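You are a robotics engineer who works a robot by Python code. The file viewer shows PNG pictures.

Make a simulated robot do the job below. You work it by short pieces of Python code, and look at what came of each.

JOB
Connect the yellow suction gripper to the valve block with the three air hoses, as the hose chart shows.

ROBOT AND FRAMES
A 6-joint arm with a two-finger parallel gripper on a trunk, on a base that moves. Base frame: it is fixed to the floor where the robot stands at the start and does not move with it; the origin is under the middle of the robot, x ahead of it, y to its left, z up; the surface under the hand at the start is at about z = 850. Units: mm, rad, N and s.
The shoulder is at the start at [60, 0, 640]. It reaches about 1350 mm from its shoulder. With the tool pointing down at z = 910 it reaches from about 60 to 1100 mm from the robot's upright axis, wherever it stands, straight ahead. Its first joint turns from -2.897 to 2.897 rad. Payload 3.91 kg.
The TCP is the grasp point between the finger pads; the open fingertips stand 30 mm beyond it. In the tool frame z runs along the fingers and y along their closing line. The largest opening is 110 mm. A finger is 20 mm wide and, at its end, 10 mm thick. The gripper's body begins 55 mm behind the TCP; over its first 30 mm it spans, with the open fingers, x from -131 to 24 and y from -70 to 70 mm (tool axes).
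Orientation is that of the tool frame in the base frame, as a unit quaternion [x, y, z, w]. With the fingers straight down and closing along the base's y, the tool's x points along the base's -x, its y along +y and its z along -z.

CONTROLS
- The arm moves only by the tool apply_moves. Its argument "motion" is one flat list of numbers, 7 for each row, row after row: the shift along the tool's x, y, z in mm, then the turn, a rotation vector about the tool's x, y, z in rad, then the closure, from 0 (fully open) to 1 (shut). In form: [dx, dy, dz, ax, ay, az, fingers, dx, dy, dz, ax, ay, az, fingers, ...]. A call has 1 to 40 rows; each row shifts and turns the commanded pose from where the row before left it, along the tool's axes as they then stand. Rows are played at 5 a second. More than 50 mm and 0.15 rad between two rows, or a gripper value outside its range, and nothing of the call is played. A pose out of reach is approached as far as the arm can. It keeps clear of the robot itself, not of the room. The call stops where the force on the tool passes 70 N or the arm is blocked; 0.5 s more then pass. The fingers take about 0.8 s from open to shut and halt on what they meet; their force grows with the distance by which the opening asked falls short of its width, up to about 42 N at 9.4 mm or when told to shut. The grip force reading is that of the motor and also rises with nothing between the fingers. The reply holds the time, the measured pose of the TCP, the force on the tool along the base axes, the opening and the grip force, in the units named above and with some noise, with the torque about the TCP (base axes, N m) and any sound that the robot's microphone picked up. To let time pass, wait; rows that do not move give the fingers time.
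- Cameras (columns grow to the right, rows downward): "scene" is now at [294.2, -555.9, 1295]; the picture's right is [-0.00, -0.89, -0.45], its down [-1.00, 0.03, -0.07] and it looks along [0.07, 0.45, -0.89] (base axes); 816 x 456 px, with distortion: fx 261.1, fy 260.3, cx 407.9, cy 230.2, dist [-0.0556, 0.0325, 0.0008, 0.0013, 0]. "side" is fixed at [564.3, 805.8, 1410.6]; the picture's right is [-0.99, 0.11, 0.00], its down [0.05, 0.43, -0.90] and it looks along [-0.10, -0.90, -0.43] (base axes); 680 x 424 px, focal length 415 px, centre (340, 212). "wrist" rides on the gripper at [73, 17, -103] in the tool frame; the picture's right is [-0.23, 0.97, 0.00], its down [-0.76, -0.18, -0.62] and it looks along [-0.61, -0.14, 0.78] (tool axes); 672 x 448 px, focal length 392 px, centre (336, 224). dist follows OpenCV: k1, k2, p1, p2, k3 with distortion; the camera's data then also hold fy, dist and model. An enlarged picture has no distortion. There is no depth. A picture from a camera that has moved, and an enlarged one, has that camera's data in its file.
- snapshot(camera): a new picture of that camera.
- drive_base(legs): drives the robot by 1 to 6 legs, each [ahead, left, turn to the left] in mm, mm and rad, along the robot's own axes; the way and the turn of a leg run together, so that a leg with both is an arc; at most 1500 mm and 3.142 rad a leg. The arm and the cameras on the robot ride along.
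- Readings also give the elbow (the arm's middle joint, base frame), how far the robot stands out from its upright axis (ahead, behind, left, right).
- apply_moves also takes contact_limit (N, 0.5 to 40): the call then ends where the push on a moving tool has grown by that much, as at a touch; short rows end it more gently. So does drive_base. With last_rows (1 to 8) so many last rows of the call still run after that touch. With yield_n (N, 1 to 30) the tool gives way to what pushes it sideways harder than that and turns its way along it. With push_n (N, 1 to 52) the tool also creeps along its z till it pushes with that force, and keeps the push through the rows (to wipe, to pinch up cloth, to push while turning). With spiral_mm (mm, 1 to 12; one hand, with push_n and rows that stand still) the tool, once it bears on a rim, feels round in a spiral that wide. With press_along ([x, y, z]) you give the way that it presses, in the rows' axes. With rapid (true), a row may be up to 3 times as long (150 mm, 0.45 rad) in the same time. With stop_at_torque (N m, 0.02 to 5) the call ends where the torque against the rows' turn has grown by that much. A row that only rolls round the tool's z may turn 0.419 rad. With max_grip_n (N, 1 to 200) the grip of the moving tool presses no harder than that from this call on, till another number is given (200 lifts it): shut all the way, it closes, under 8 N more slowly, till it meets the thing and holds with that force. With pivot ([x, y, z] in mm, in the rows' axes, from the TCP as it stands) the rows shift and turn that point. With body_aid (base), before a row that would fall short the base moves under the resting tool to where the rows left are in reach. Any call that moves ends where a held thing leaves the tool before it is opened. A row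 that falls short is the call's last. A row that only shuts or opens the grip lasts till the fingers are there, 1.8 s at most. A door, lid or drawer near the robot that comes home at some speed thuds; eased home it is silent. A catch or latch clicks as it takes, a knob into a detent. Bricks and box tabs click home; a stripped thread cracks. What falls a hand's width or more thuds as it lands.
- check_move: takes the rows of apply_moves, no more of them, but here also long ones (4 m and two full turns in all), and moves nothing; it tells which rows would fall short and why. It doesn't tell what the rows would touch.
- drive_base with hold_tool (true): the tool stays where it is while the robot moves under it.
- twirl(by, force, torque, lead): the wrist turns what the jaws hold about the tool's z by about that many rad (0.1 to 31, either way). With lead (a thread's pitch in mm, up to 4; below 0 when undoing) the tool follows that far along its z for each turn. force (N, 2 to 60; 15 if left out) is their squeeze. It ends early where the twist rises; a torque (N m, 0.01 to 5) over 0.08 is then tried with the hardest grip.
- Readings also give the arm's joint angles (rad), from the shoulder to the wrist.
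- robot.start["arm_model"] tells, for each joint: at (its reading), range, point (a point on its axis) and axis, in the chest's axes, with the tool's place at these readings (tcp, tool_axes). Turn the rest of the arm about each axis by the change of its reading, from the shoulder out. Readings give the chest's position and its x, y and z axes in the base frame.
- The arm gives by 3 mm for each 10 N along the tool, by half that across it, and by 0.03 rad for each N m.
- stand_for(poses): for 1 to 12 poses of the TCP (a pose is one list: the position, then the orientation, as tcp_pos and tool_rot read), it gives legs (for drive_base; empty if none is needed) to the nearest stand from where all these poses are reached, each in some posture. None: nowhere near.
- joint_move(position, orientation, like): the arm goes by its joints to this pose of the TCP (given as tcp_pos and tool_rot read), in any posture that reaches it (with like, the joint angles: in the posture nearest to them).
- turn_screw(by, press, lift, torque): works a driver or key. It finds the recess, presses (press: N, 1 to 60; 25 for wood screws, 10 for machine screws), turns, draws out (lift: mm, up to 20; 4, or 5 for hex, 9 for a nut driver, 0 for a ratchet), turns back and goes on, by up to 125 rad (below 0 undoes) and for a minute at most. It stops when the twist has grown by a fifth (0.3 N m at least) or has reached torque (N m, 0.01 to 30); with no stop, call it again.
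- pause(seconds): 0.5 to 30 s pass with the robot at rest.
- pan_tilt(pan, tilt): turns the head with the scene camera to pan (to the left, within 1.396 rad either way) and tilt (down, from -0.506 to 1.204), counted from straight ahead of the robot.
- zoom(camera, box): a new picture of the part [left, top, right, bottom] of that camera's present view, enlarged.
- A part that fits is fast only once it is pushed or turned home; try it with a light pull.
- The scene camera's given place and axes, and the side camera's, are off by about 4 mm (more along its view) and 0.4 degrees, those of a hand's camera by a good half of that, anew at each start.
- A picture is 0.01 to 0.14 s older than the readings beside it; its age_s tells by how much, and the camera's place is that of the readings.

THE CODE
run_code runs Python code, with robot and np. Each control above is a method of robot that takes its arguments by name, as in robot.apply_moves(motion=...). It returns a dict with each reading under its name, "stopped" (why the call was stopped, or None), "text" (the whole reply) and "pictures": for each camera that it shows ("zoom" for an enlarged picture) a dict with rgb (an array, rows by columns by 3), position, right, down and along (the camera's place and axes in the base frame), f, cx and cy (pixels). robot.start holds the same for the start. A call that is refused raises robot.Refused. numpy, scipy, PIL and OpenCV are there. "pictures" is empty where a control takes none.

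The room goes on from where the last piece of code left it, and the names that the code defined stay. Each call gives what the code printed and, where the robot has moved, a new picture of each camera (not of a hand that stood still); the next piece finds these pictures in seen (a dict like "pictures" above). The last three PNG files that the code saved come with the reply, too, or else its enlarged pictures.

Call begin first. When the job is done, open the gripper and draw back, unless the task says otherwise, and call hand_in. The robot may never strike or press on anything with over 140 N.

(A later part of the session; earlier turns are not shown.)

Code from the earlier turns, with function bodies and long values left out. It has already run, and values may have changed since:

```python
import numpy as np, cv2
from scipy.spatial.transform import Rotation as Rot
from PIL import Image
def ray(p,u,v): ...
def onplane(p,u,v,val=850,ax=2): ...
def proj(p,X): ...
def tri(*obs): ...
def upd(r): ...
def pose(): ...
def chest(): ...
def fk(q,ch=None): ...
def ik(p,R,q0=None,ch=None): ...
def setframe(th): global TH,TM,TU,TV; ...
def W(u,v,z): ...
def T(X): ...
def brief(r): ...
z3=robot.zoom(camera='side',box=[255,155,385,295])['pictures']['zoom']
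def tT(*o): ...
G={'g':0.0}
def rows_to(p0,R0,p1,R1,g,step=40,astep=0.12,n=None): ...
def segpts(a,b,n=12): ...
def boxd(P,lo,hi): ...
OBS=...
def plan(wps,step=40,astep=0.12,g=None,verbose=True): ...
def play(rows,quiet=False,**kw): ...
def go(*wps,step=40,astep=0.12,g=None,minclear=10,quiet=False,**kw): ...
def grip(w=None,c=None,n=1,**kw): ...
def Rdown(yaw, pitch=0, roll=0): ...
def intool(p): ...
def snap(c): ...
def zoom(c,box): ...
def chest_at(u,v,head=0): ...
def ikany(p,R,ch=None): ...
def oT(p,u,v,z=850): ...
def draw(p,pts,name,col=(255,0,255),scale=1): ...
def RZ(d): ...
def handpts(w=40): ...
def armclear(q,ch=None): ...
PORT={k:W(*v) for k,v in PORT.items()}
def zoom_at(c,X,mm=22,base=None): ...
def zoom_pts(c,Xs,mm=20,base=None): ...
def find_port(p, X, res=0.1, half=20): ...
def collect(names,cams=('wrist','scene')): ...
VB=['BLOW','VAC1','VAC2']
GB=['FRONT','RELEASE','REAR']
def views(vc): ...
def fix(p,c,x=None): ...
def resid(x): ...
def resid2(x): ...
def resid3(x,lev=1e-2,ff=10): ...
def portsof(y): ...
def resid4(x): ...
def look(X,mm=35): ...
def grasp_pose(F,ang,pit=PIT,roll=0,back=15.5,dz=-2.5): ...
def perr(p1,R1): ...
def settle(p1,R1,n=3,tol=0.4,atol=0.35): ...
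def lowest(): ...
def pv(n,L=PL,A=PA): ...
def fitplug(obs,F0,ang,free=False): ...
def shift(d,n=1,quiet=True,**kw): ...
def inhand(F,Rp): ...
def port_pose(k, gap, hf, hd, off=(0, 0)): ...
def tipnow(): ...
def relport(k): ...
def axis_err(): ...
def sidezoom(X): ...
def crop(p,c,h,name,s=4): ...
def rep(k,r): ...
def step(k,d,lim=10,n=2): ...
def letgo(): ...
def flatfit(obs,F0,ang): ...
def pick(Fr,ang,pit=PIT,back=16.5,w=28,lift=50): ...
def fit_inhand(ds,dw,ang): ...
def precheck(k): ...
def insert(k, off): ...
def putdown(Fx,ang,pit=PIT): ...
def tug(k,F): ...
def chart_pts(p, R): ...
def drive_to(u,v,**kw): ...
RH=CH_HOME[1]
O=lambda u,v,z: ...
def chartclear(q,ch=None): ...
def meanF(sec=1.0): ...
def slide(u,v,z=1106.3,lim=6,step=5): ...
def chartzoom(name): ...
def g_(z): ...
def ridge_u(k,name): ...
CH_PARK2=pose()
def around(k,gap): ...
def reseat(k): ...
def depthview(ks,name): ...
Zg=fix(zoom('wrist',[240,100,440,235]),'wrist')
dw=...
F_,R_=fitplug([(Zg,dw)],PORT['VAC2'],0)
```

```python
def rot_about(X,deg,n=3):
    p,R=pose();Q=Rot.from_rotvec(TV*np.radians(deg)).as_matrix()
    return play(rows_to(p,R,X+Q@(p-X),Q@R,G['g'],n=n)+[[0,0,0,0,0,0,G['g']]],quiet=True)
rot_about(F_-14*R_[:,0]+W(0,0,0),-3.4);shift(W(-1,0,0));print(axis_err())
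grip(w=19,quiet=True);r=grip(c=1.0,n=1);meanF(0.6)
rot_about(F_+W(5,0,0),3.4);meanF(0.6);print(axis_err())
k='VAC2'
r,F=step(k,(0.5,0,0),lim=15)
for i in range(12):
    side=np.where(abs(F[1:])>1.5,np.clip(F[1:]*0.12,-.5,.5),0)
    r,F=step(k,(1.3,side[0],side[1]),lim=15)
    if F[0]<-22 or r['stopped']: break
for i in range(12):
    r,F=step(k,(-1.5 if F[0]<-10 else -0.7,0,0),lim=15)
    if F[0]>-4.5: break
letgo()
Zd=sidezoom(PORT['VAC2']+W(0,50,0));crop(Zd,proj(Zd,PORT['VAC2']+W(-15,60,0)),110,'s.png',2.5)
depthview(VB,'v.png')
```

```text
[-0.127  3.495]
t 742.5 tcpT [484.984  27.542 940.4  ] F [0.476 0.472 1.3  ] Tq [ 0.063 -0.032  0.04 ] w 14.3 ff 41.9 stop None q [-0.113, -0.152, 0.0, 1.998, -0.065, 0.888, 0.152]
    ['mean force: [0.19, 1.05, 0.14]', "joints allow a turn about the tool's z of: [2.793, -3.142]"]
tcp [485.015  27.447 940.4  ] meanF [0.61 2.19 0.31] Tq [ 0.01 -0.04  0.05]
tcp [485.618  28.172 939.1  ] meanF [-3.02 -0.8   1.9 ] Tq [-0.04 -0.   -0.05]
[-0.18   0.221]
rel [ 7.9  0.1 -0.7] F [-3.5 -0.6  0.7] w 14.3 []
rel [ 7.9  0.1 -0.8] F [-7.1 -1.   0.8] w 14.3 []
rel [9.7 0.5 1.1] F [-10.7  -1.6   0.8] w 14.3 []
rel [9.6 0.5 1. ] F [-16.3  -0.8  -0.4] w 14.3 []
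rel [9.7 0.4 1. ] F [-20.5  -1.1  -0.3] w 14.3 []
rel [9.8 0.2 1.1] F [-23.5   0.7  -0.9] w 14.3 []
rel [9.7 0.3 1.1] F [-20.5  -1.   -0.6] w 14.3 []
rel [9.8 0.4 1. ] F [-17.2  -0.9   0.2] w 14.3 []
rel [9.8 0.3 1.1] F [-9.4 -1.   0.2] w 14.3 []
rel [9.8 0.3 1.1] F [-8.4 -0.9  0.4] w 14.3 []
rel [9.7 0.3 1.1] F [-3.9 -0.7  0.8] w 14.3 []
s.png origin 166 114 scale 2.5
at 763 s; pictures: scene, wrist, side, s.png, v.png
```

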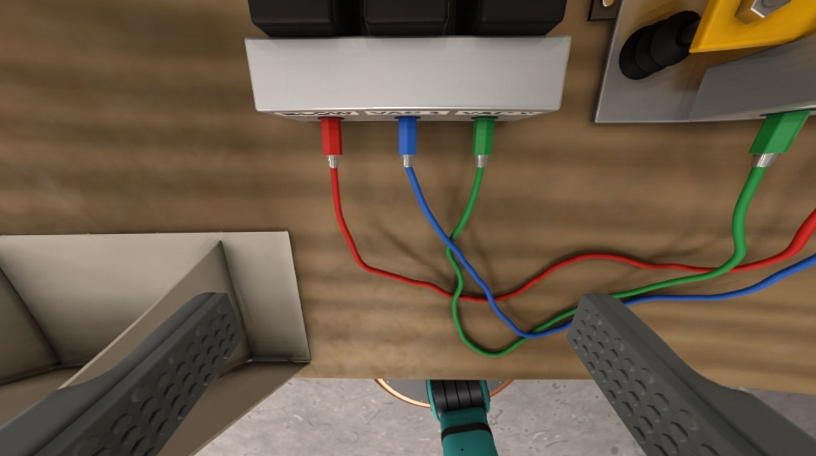

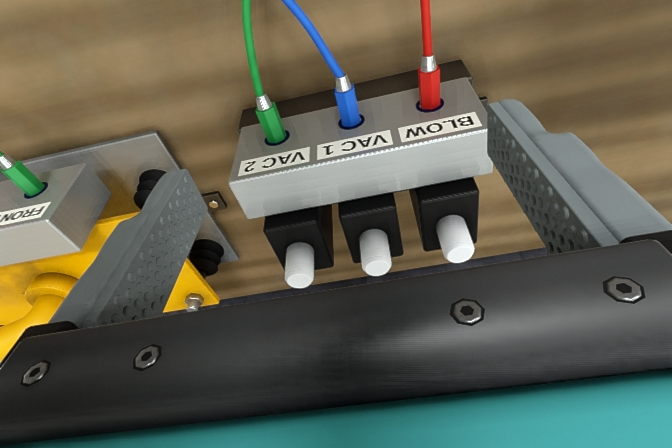

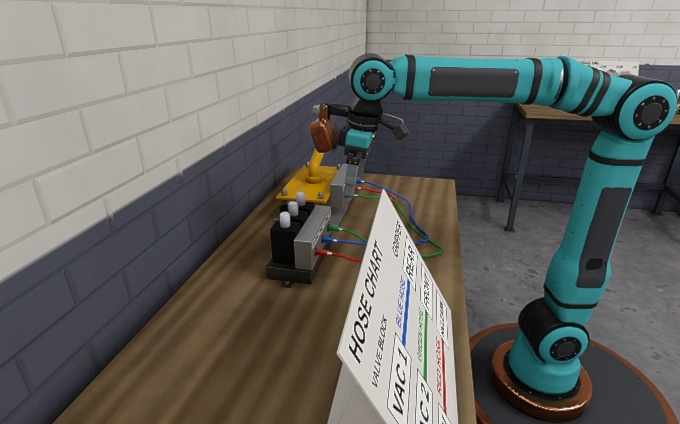

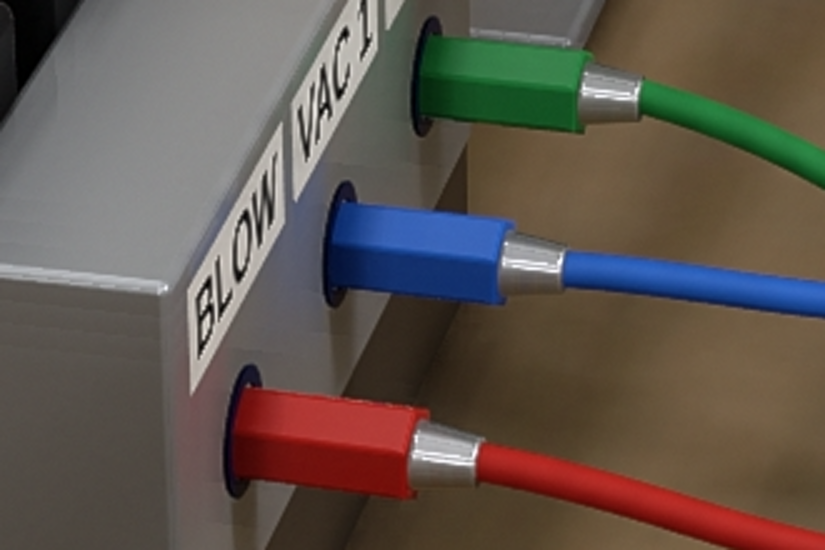

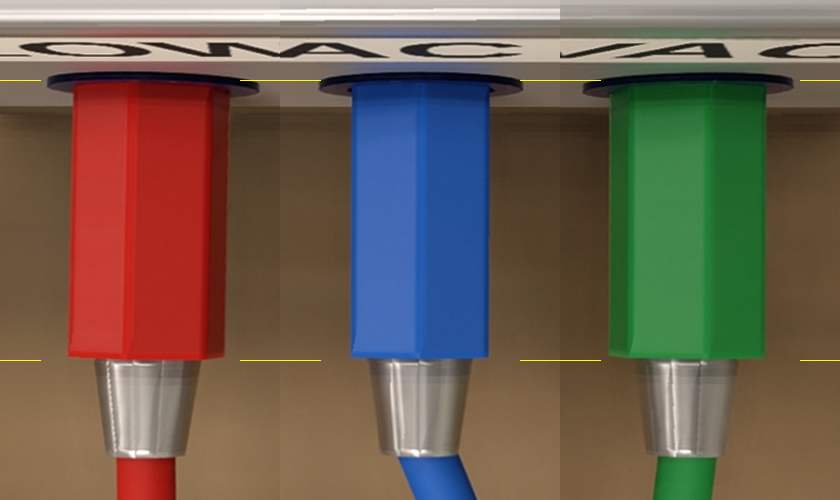

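```python
go((W(420,0,1200),Rdown(180,-10)),(W(440,-420,1225),Rdown(180,-10)),g=0.5,quiet=True)
drive_to(-238,-30);drive_to(-238,840)
pk,Rk=CH_PARK2
go((W(390,480,1225),Rdown(130,-18,12)),(pk-85*Rk[:,2],Rk))
```

```text
t 768.9 tcpT [ 350.492 -416.424 1223.3  ] F [-0.219  0.665 -0.6  ] Tq [-0.038 -0.013 -0.03 ] w 54.6 ff 0.0 stop None q [0.674, 0.117, 0.0, 1.157, 0.112, 1.724, -0.641]
base [-239.385  -32.014    0.   ]
t 773.8 tcpT [ 349.953  447.582 1224.   ] F [-0.093  0.601 -0.2  ] Tq [-0.032 -0.031 -0.04 ] w 54.6 ff 0.2 stop None q [0.674, 0.117, 0.0, 1.157, 0.112, 1.726, -0.642]
base [-246.507  830.563    0.   ]
plan rows 14 ikerr 0.0 maxdq 0.16 clear ('hand-chart4', 72) qend [ 0.408  0.233  0.     1.191 -0.657  1.938  0.866]
t 777.1 tcpT [ 387.843  473.206 1171.3  ] F [-0.791 -0.155  0.8  ] Tq [-0.032  0.     0.01 ] w 54.6 ff 0.0 stop None q [0.405, 0.227, 0.0, 1.194, -0.66, 1.943, 0.869]
    ["joints allow a turn about the tool's z of: [1.571, -3.316]"]
at 777 s; pictures: scene, wrist, side
```

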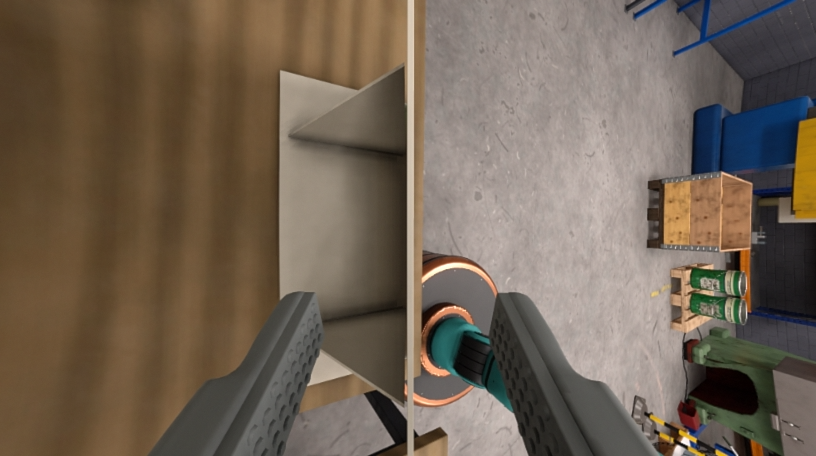

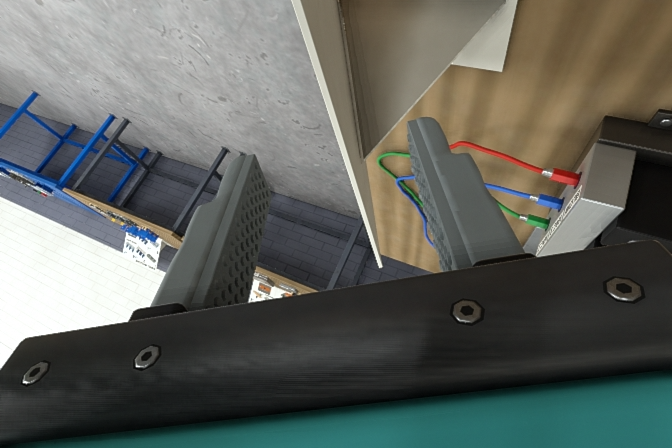

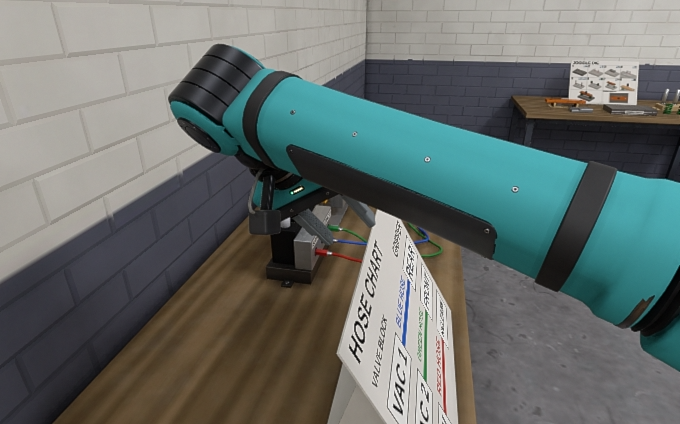

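```python
for k in list(OBS):
    if k.startswith('chart'): OBS.pop(k)
r=go((pk,Rk),step=20,contact_limit=6,quiet=True)
assert not r['stopped']
grip(w=14,n=2,quiet=True);grip(c=1.0,n=1)
pg,Rg=pose();print('grip error',perr(pk,Rk),perr(pk,RH))
go((pg+[0,0,12],Rg),step=3,contact_limit=12,quiet=True)
go((pg+[0,0,42],Rg),(W(140,428,1148),Rg),step=15,quiet=True)
drive_to(-240,330)
r=go((W(140,-73,1148),Rg),(W(140,-73,1120),Rg),step=10)
```

```text
t 782.5 tcpT [ 351.601  432.333 1104.2  ] F [-0.791 -0.155  1.4  ] Tq [-0.038 -0.076  0.   ] w 3.0 ff 41.6 stop None q [0.478, 0.175, 0.0, 1.384, -0.644, 1.789, 0.895]
    ['mean force: [-0.38, 0.55, 0.45]', "joints allow a turn about the tool's z of: [1.92, -3.665]"]
grip error (array([ 1.259, -1.586, -0.6  ]), array([ 0.077,  0.181, -0.156])) (array([ 1.259, -1.586, -0.6  ]), array([0.021, 0.278, 0.005]))
t 790.8 tcpT [ 144.535  -76.145 1148.4  ] F [-0.919 -0.408 -3.   ] Tq [-0.01  -0.161 -0.01 ] w 3.0 ff 41.5 stop None q [0.667, -0.12, 0.0, 1.635, -0.672, 1.707, 0.712]
base [-234.307  328.215    0.   ]
plan rows 4 ikerr 0.0 maxdq 0.06 clear ('hand-table', 268) qend [ 0.669 -0.131  0.     1.701 -0.666  1.668  0.747]
t 792.0 tcpT [ 141.033  -74.139 1119.2  ] F [ 0.727  0.029 -2.9  ] Tq [ 0.028 -0.117  0.04 ] w 3.0 ff 42.0 stop None q [0.668, -0.134, 0.0, 1.7, -0.668, 1.667, 0.744]
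    ["joints allow a turn about the tool's z of: [2.269, -3.665]"]
at 792 s; pictures: scene, wrist, side
```

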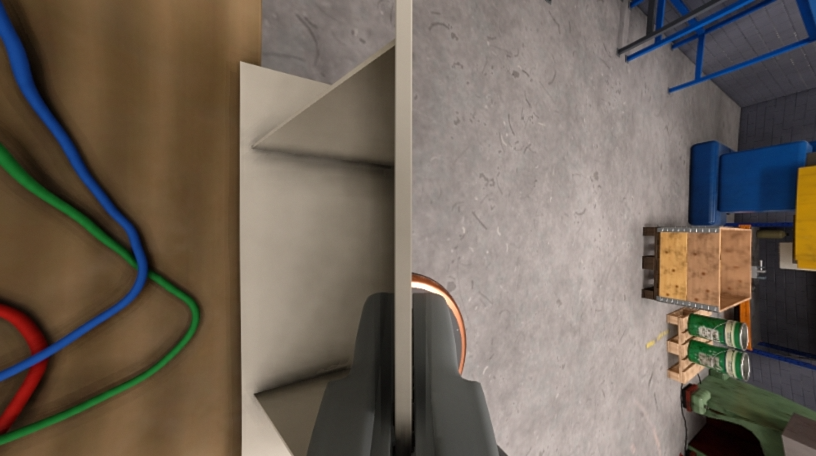

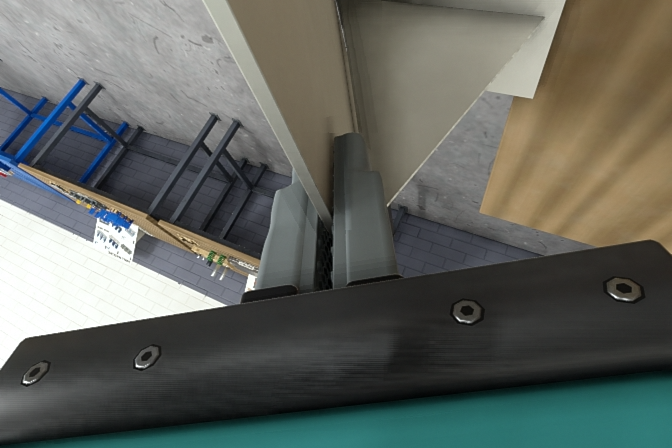

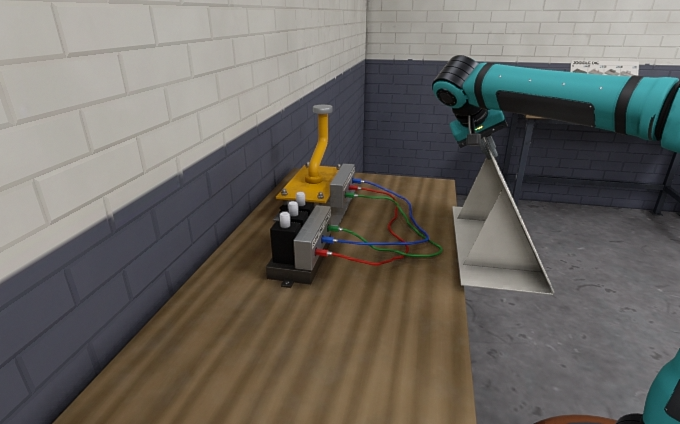

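```python
RS=Rot.from_rotvec(TV*np.radians(0.6)).as_matrix()@Rg
r=go((W(155,-73,1112),RS),step=4,quiet=True)
r=go((W(155,-73,1098),RS),step=1.0,contact_limit=2.5,quiet=True)
meanF();z0=pose()[0][2];shift([0,0,1.2]);meanF()
ZS=z0+1.3
slide(240,-73,ZS);meanF()
slide(285,-95,ZS);meanF()
Image.fromarray(snap('scene')['rgb']).save('h1.png')
slide(310,-130,ZS);slide(328,-130,ZS);slide(330,-60,ZS);meanF(1.5)
Zd=zoom('side',[290,160,440,300]);Image.fromarray(Zd['rgb']).save('s.png')
```

```text
t 795.8 tcpT [ 154.536  -74.223 1106.   ] F [ 0.634  0.314 -3.   ] Tq [-0.07  -0.202  0.02 ] w 3.0 ff 42.7 stop stopped in row 10: the force on the tool changed by as much as was asked; the commanded pose now lies on the row's line, as far along as the tool got q [0.651, -0.115, 0.0, 1.71, -0.67, 1.665, 0.778]
    ["joints allow a turn about the tool's z of: [2.094, -3.665]", "stopped in row 10: the force on the tool changed by as much as was asked; the commanded pose now lies on the row's line, as far along as the tool got"]
tcp [ 154.504  -74.128 1106.1  ] meanF [ 0.14 -0.11 -2.25] Tq [-0.04 -0.18 -0.03]
tcp [ 154.347  -73.97  1106.4  ] meanF [-0.07 -0.07 -2.78] Tq [-0.03 -0.18  0.  ]
tcp [ 240.651  -72.631 1108.6  ] meanF [-0.69 -0.11 -3.03] Tq [-0.03  0.04  0.  ]
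tcp [ 284.586  -94.181 1107.2  ] meanF [-1.11 -0.04 -2.44] Tq [0.08 0.13 0.13]
tcp [ 329.808  -61.723 1106.4  ] meanF [-1.1  -0.22 -3.21] Tq [-0.07  0.12  0.03]
at 815 s; pictures: scene, wrist, side, h1.png, s.png
```

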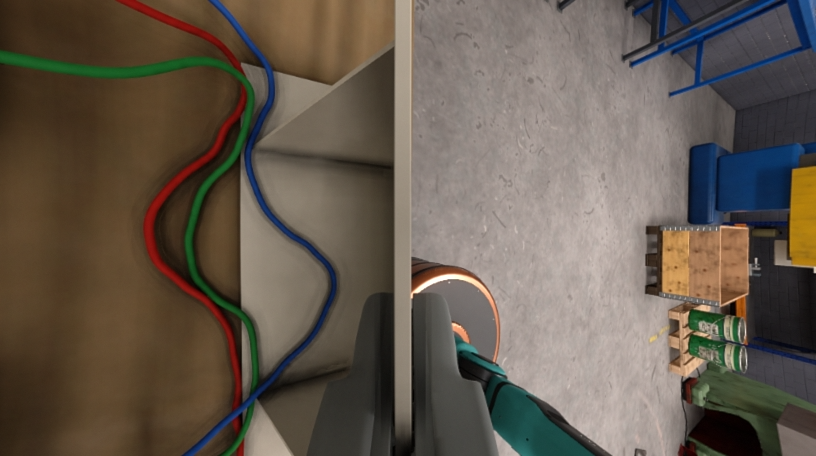

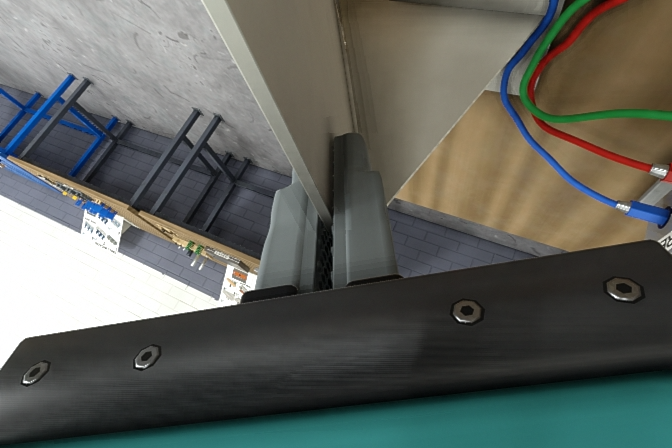

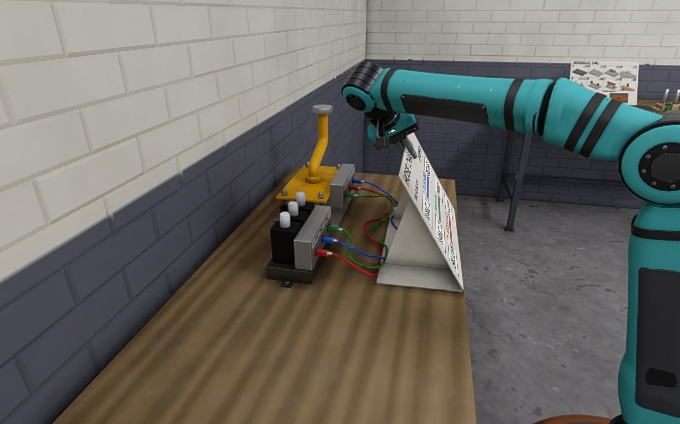

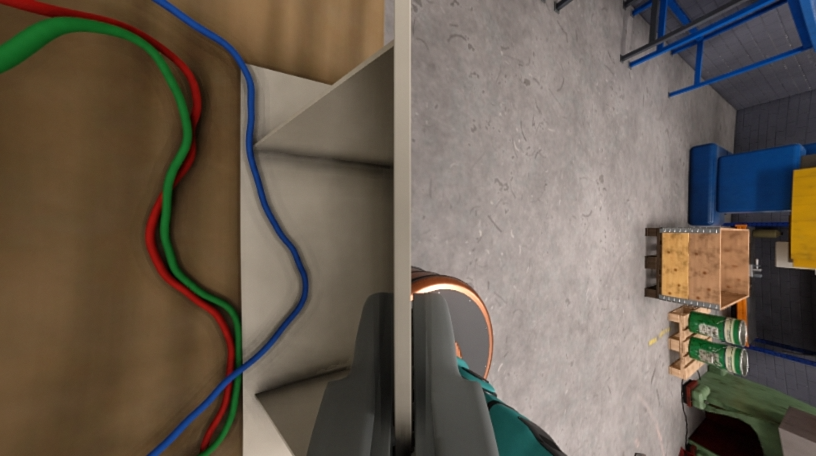

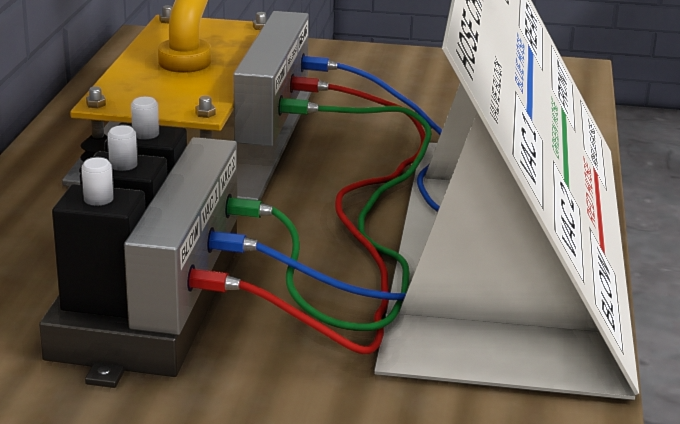

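```python
slide(350,-70,ZS);meanF(1.5)
slide(350,-105,ZS);slide(352,-45,ZS);slide(372,-70,ZS);meanF(1.5)
Image.fromarray(snap('scene')['rgb']).save('h1.png')
slide(372,-100,ZS);slide(374,-50,ZS);slide(374,-73,ZS);meanF(2)
Zd=zoom('side',[280,160,430,300]);Image.fromarray(Zd['rgb']).save('s.png')
```

```text
tcp [ 350.332  -69.709 1107.3  ] meanF [-1.5   0.13 -3.71] Tq [-0.01  0.24  0.09]
tcp [ 370.407  -70.894 1106.5  ] meanF [-1.43  0.13 -3.91] Tq [0.08 0.21 0.  ]
tcp [ 374.537  -74.168 1106.6  ] meanF [-1.31  0.79 -2.32] Tq [-0.11  0.1   0.01]
at 835 s; pictures: scene, wrist, side, h1.png, s.png
```

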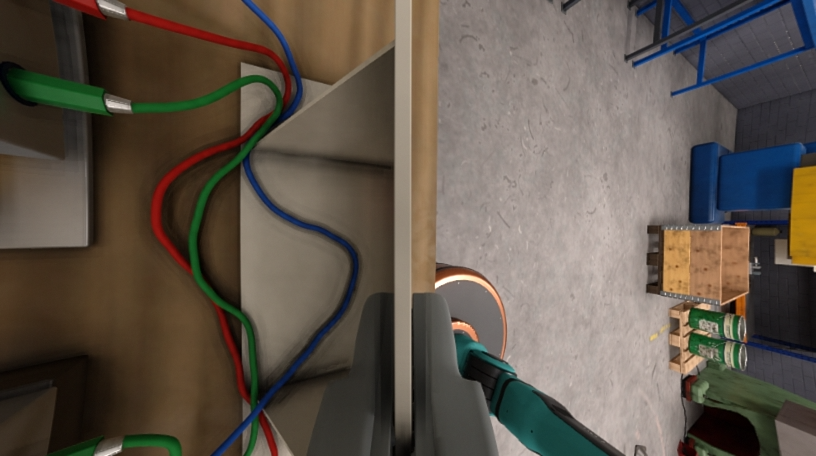

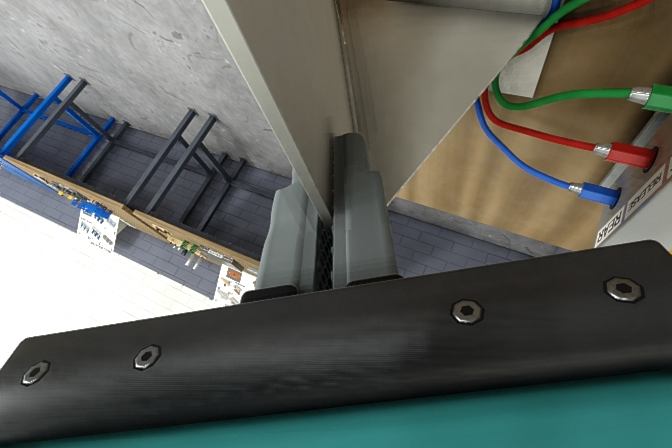

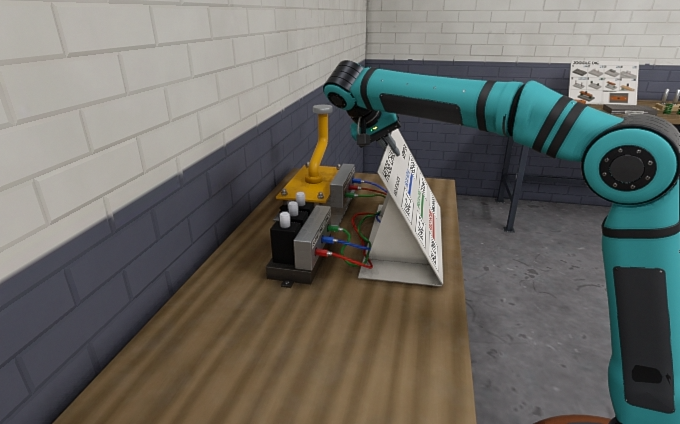

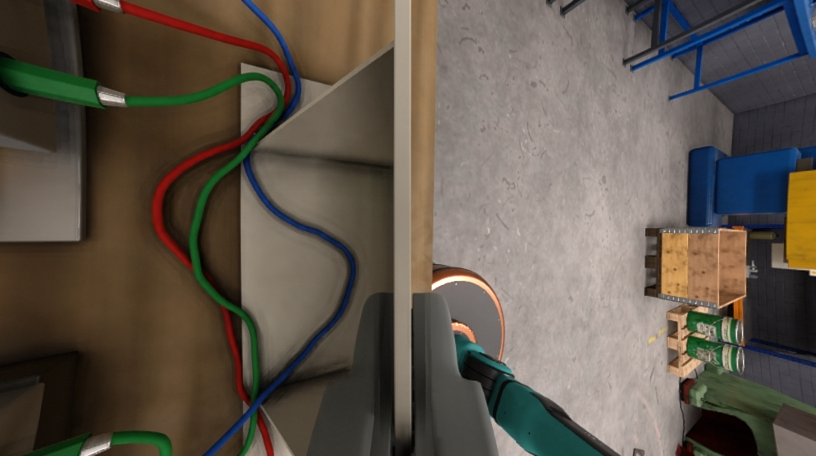

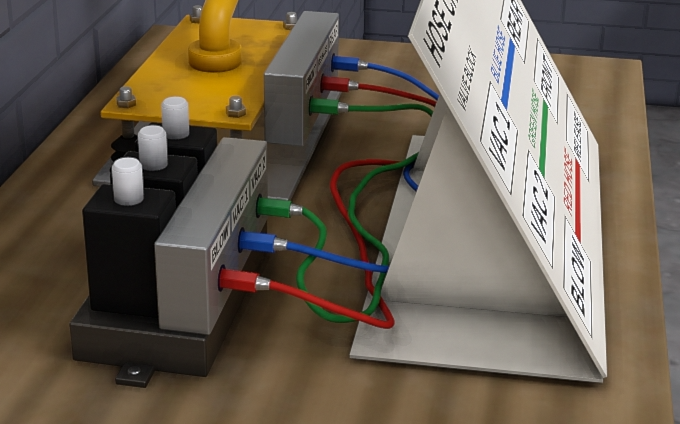

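```python
slide(392,-73,ZS);meanF(1.5)
slide(392,-92,ZS);slide(394,-55,ZS);slide(394,-73,ZS);meanF(1.5)
slide(410,-73,ZS);meanF(1.5)
slide(410,-60,ZS);slide(410,-73,ZS);slide(405,-73,ZS);meanF(2)
Zd=zoom('side',[290,180,403,290]);Image.fromarray(Zd['rgb']).save('s.png')
```

```text
tcp [ 390.961  -71.291 1108.1  ] meanF [-2.04  0.12 -4.04] Tq [ 0.04  0.33 -0.01]
tcp [ 393.992  -72.504 1105.9  ] meanF [-1.55  0.55 -3.35] Tq [-0.02  0.17 -0.04]
tcp [ 410.022  -73.231 1108.5  ] meanF [-2.19 -0.11 -4.46] Tq [ 0.02  0.32 -0.05]
tcp [ 404.487  -73.368 1107.4  ] meanF [-0.83 -0.01 -4.23] Tq [ 0.    0.13 -0.01]
at 852 s; pictures: scene, wrist, side, s.png
```

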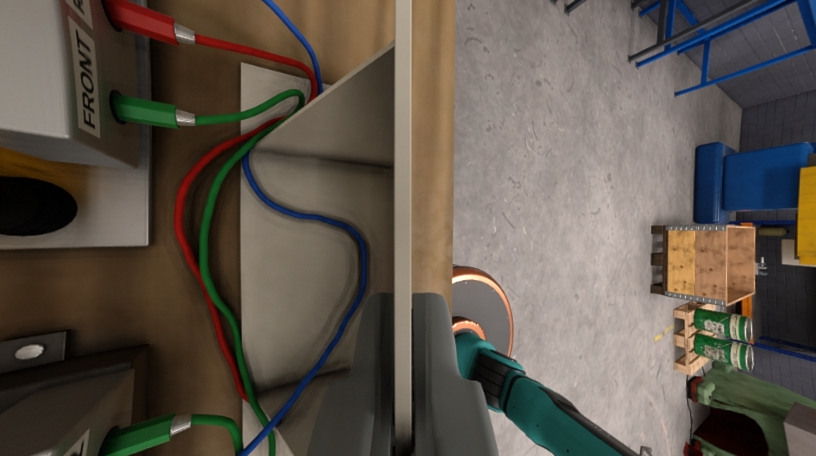

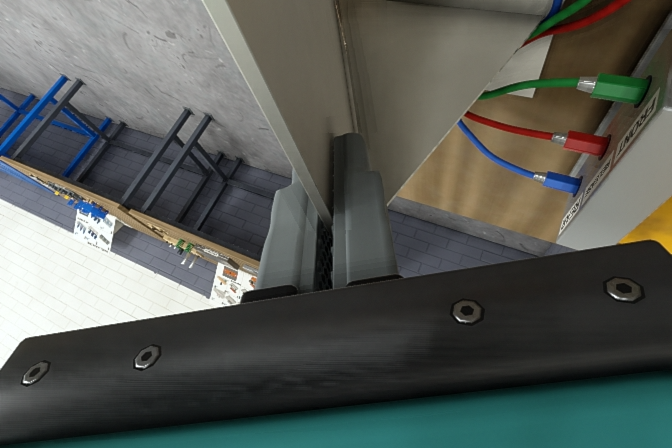

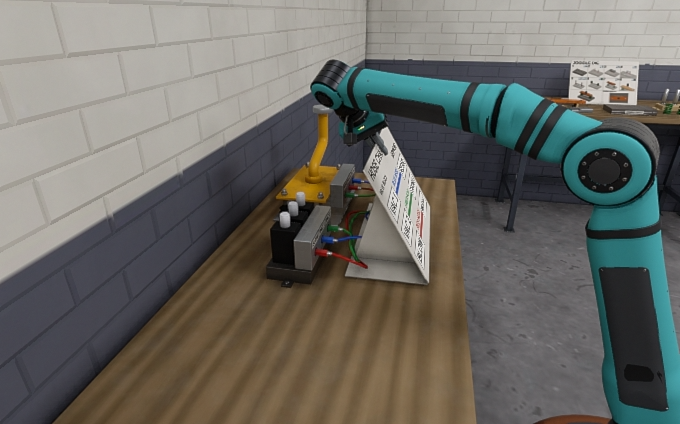

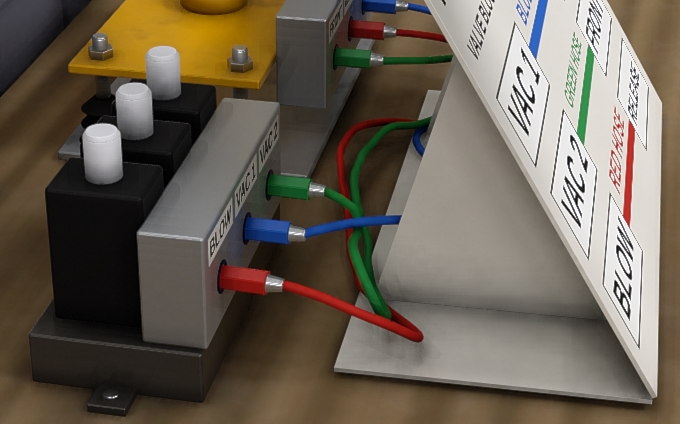

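```python
go((W(403.5,-73,1107),Rg),step=1.5,quiet=True)
for i in range(6):
    F=meanF(1.0)
    if F[2]>-1.5: break
    shift([0,0,-0.8])
grip(w=16,n=3,quiet=True);upd(robot.pause(seconds=3));meanF(1.0)
K1=chartzoom('k1.png')
grip(w=50,n=1,quiet=True)
p,R=pose()
go((p-85*R[:,2],R),step=20,quiet=True)
upd(robot.pause(seconds=30))
K3=chartzoom('k3.png')
print('creep px',cv2.phaseCorrelate(g_(K1),g_(K3)))
```

```text
tcp [ 404.269  -72.703 1105.9  ] meanF [-1.2  0.1 -4. ] Tq [-0.02  0.18 -0.07]
tcp [ 403.096  -73.299 1105.8  ] meanF [-1.29 -0.04 -4.07] Tq [ 0.04  0.13 -0.04]
tcp [ 403.352  -72.478 1106.4  ] meanF [-1.58  0.62 -3.16] Tq [-0.    0.14 -0.04]
tcp [ 402.499  -72.443 1103.9  ] meanF [-1.35  0.93 -3.01] Tq [-0.07  0.08  0.02]
tcp [ 403.126  -73.71  1103.8  ] meanF [-1.72  0.54  0.32] Tq [ 0.52 -0.14 -0.39]
tcp [ 403.346  -74.059 1103.5  ] meanF [-0.07  0.05  0.17] Tq [ 0.03 -0.    0.02]
creep px ((0.0032784621729717855, -0.003805936693112244), 0.994475733757019)
at 897 s; pictures: scene, wrist, side, k1.png, k3.png
```

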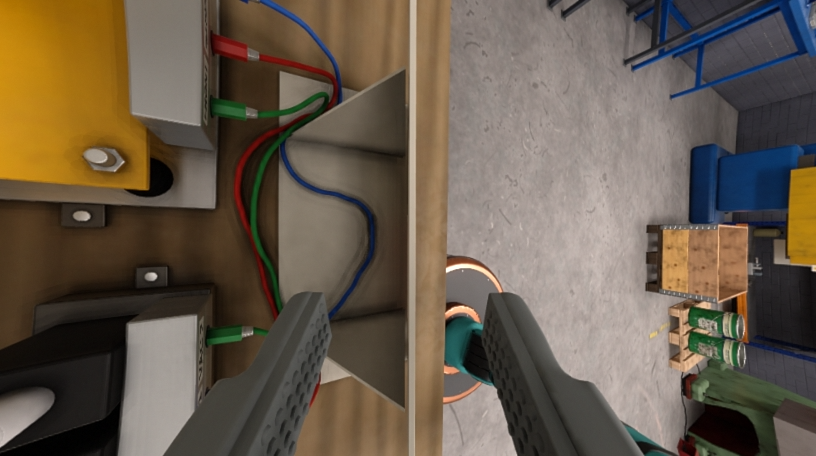

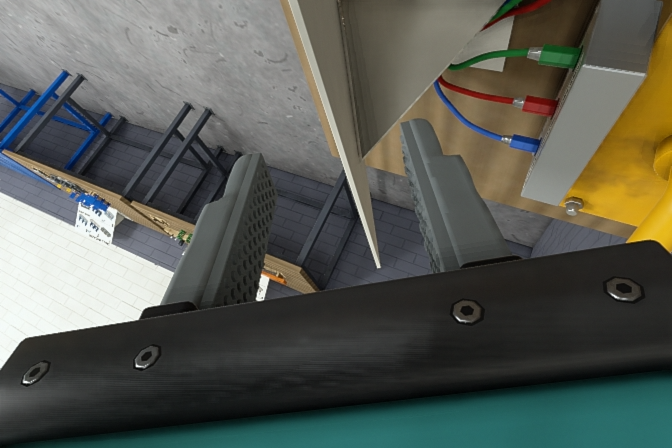

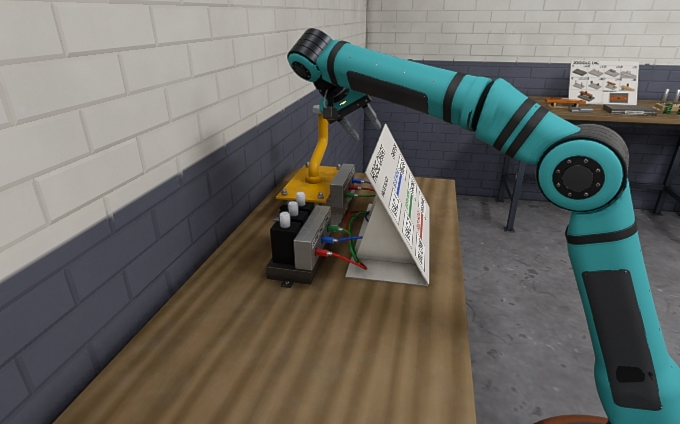

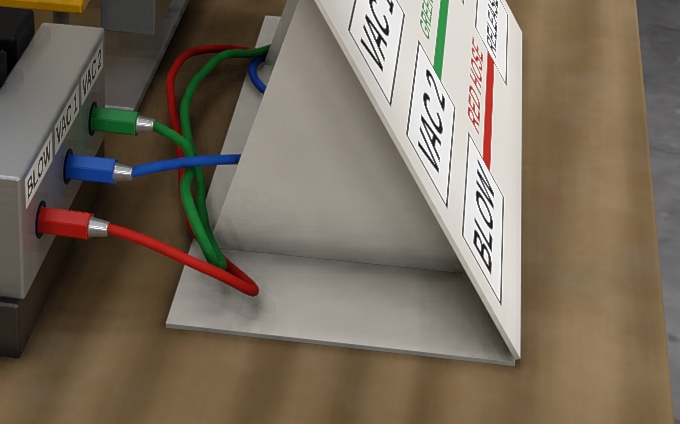

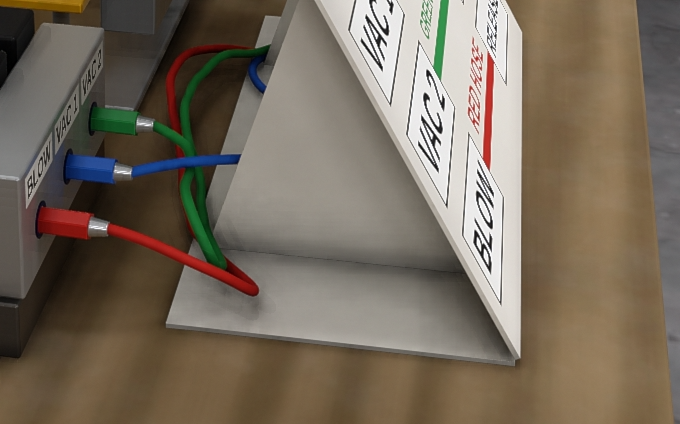

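```python
print('back corner now',oT(K3,166,324,854),'start',oT(z3,378,359,854))
print('front corner now',oT(K3,520,359,856),'start',oT(z3,626,385,856))
OBS['chart']=([250,-292,850],[450,140,1122])
go((W(430,20,1215),Rdown(120,-18,12)),(W(430,88,1215),Rdown(180,-5)),g=0.0,quiet=True)
upd(robot.pause(seconds=0.5))
iv=np.hstack([ridge_u(k,k) for k in VB])
Fv=fix(snap('scene'),'scene');Image.fromarray(Fv['rgb']).save('top.png')
drive_to(-238,-10)
go((W(432,-252,1215),Rdown(180,-5)),quiet=True)
upd(robot.pause(seconds=0.5))
ig=np.hstack([ridge_u(k,k) for k in GB])
Image.fromarray(iv).save('v.png');Image.fromarray(ig).save('g.png')
```

```text
back corner now [443.536 137.461 854.   ] start [476.076 132.163 854.   ]
front corner now [250.417 132.886 856.   ] start [283.307 129.79  856.   ]
t 902.8 tcpT [ 425.756 -246.492 1216.6  ] F [0.034 0.537 0.6  ] Tq [-0.006 -0.013 -0.01 ] w 110.1 ff 0.2 stop None q [0.405, 0.122, 0.0, 1.161, 0.042, 1.772, -0.386]
base [-240.597  -10.411    0.   ]
at 904 s; pictures: scene, wrist, side, top.png, v.png, g.png
```

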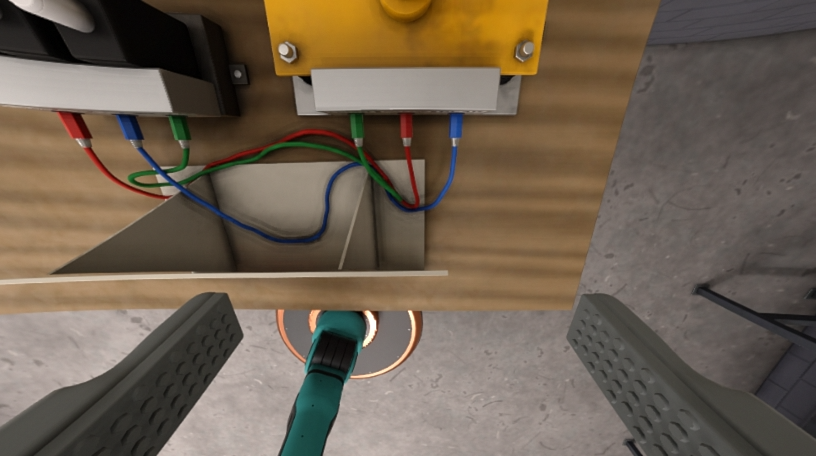

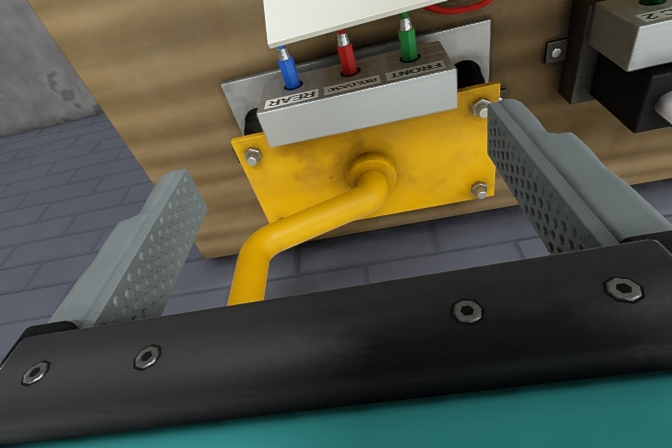

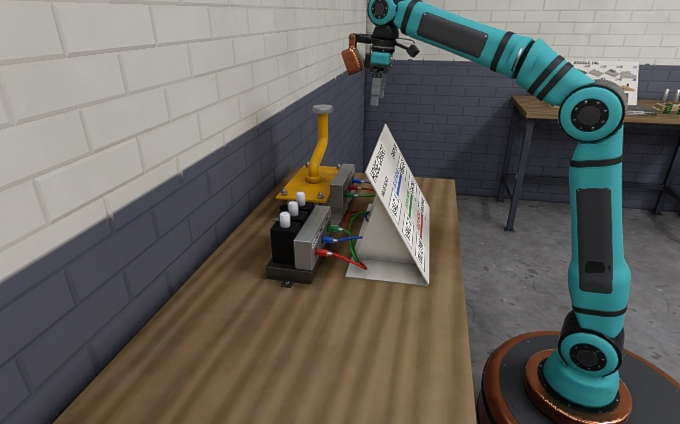

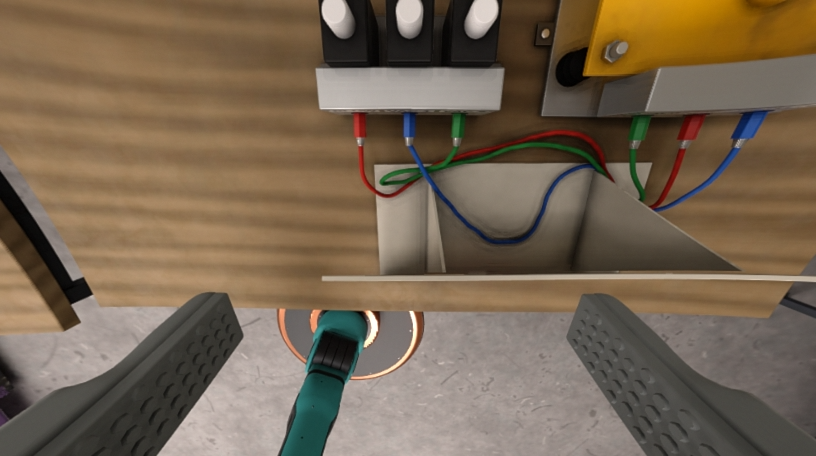

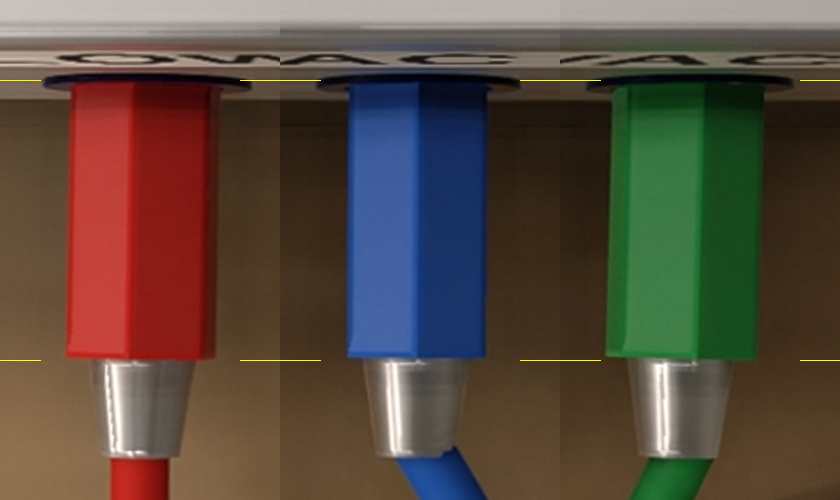

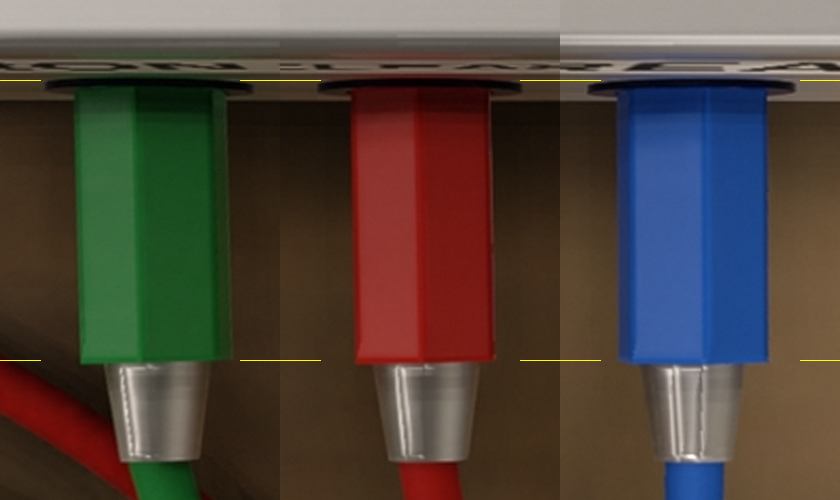

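```python
go((W(380,-252,1250),Rdown(180,-15)),(W(120,-252,1250),Rdown(180,-25)),g=0.0)
upd(robot.pause(seconds=3))
K4=chartzoom('k4.png');print('creep px',cv2.phaseCorrelate(g_(K3),g_(K4)))
```

```text
plan rows 9 ikerr 0.0 maxdq 0.10 clear ('hand-chart', 159) qend [ 0.876 -0.379  0.     1.607  0.329  1.616 -0.797]
t 906.9 tcpT [ 119.558 -252.693 1250.2  ] F [0.506 0.061 0.4  ] Tq [0.035 0.022 0.   ] w 110.1 ff 0.1 stop None q [0.869, -0.377, 0.0, 1.604, 0.326, 1.616, -0.794]
    ["joints allow a turn about the tool's z of: [3.665, -2.094]"]
creep px ((0.01030001044348694, -0.0010660939816347081), 0.9897195272445679)
at 910 s; pictures: scene, wrist, side, k4.png
```

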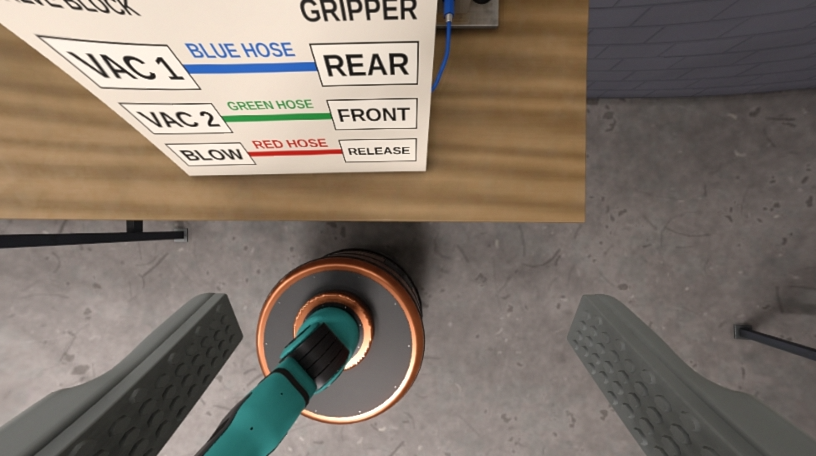

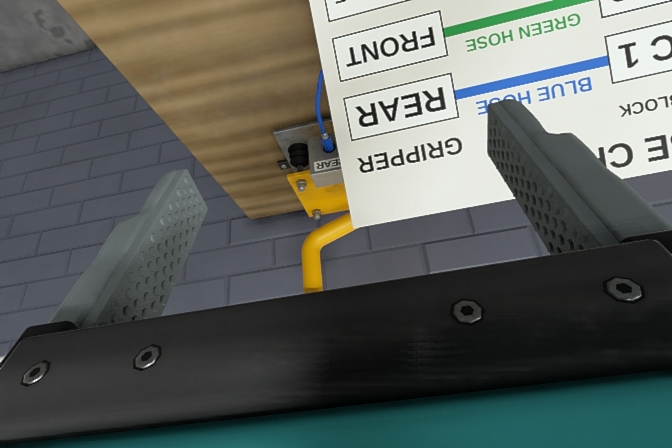

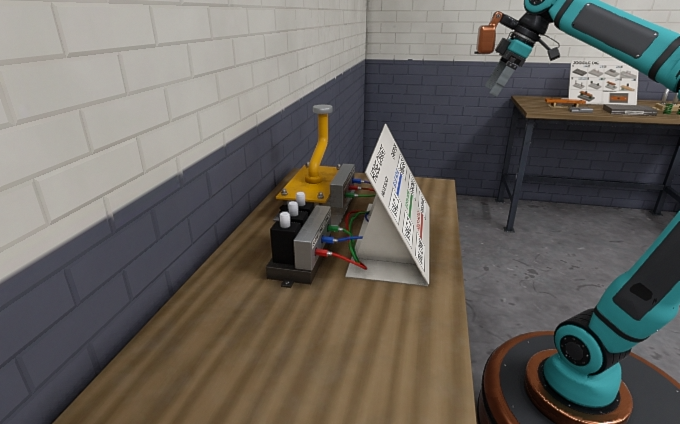

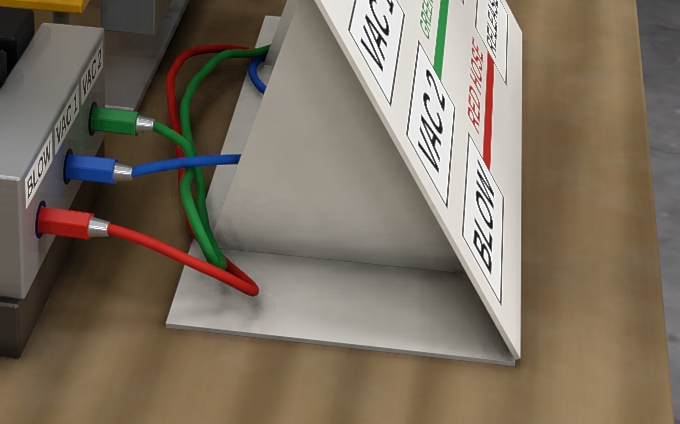

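Request:
hand_in()

```text
Handed in.
```

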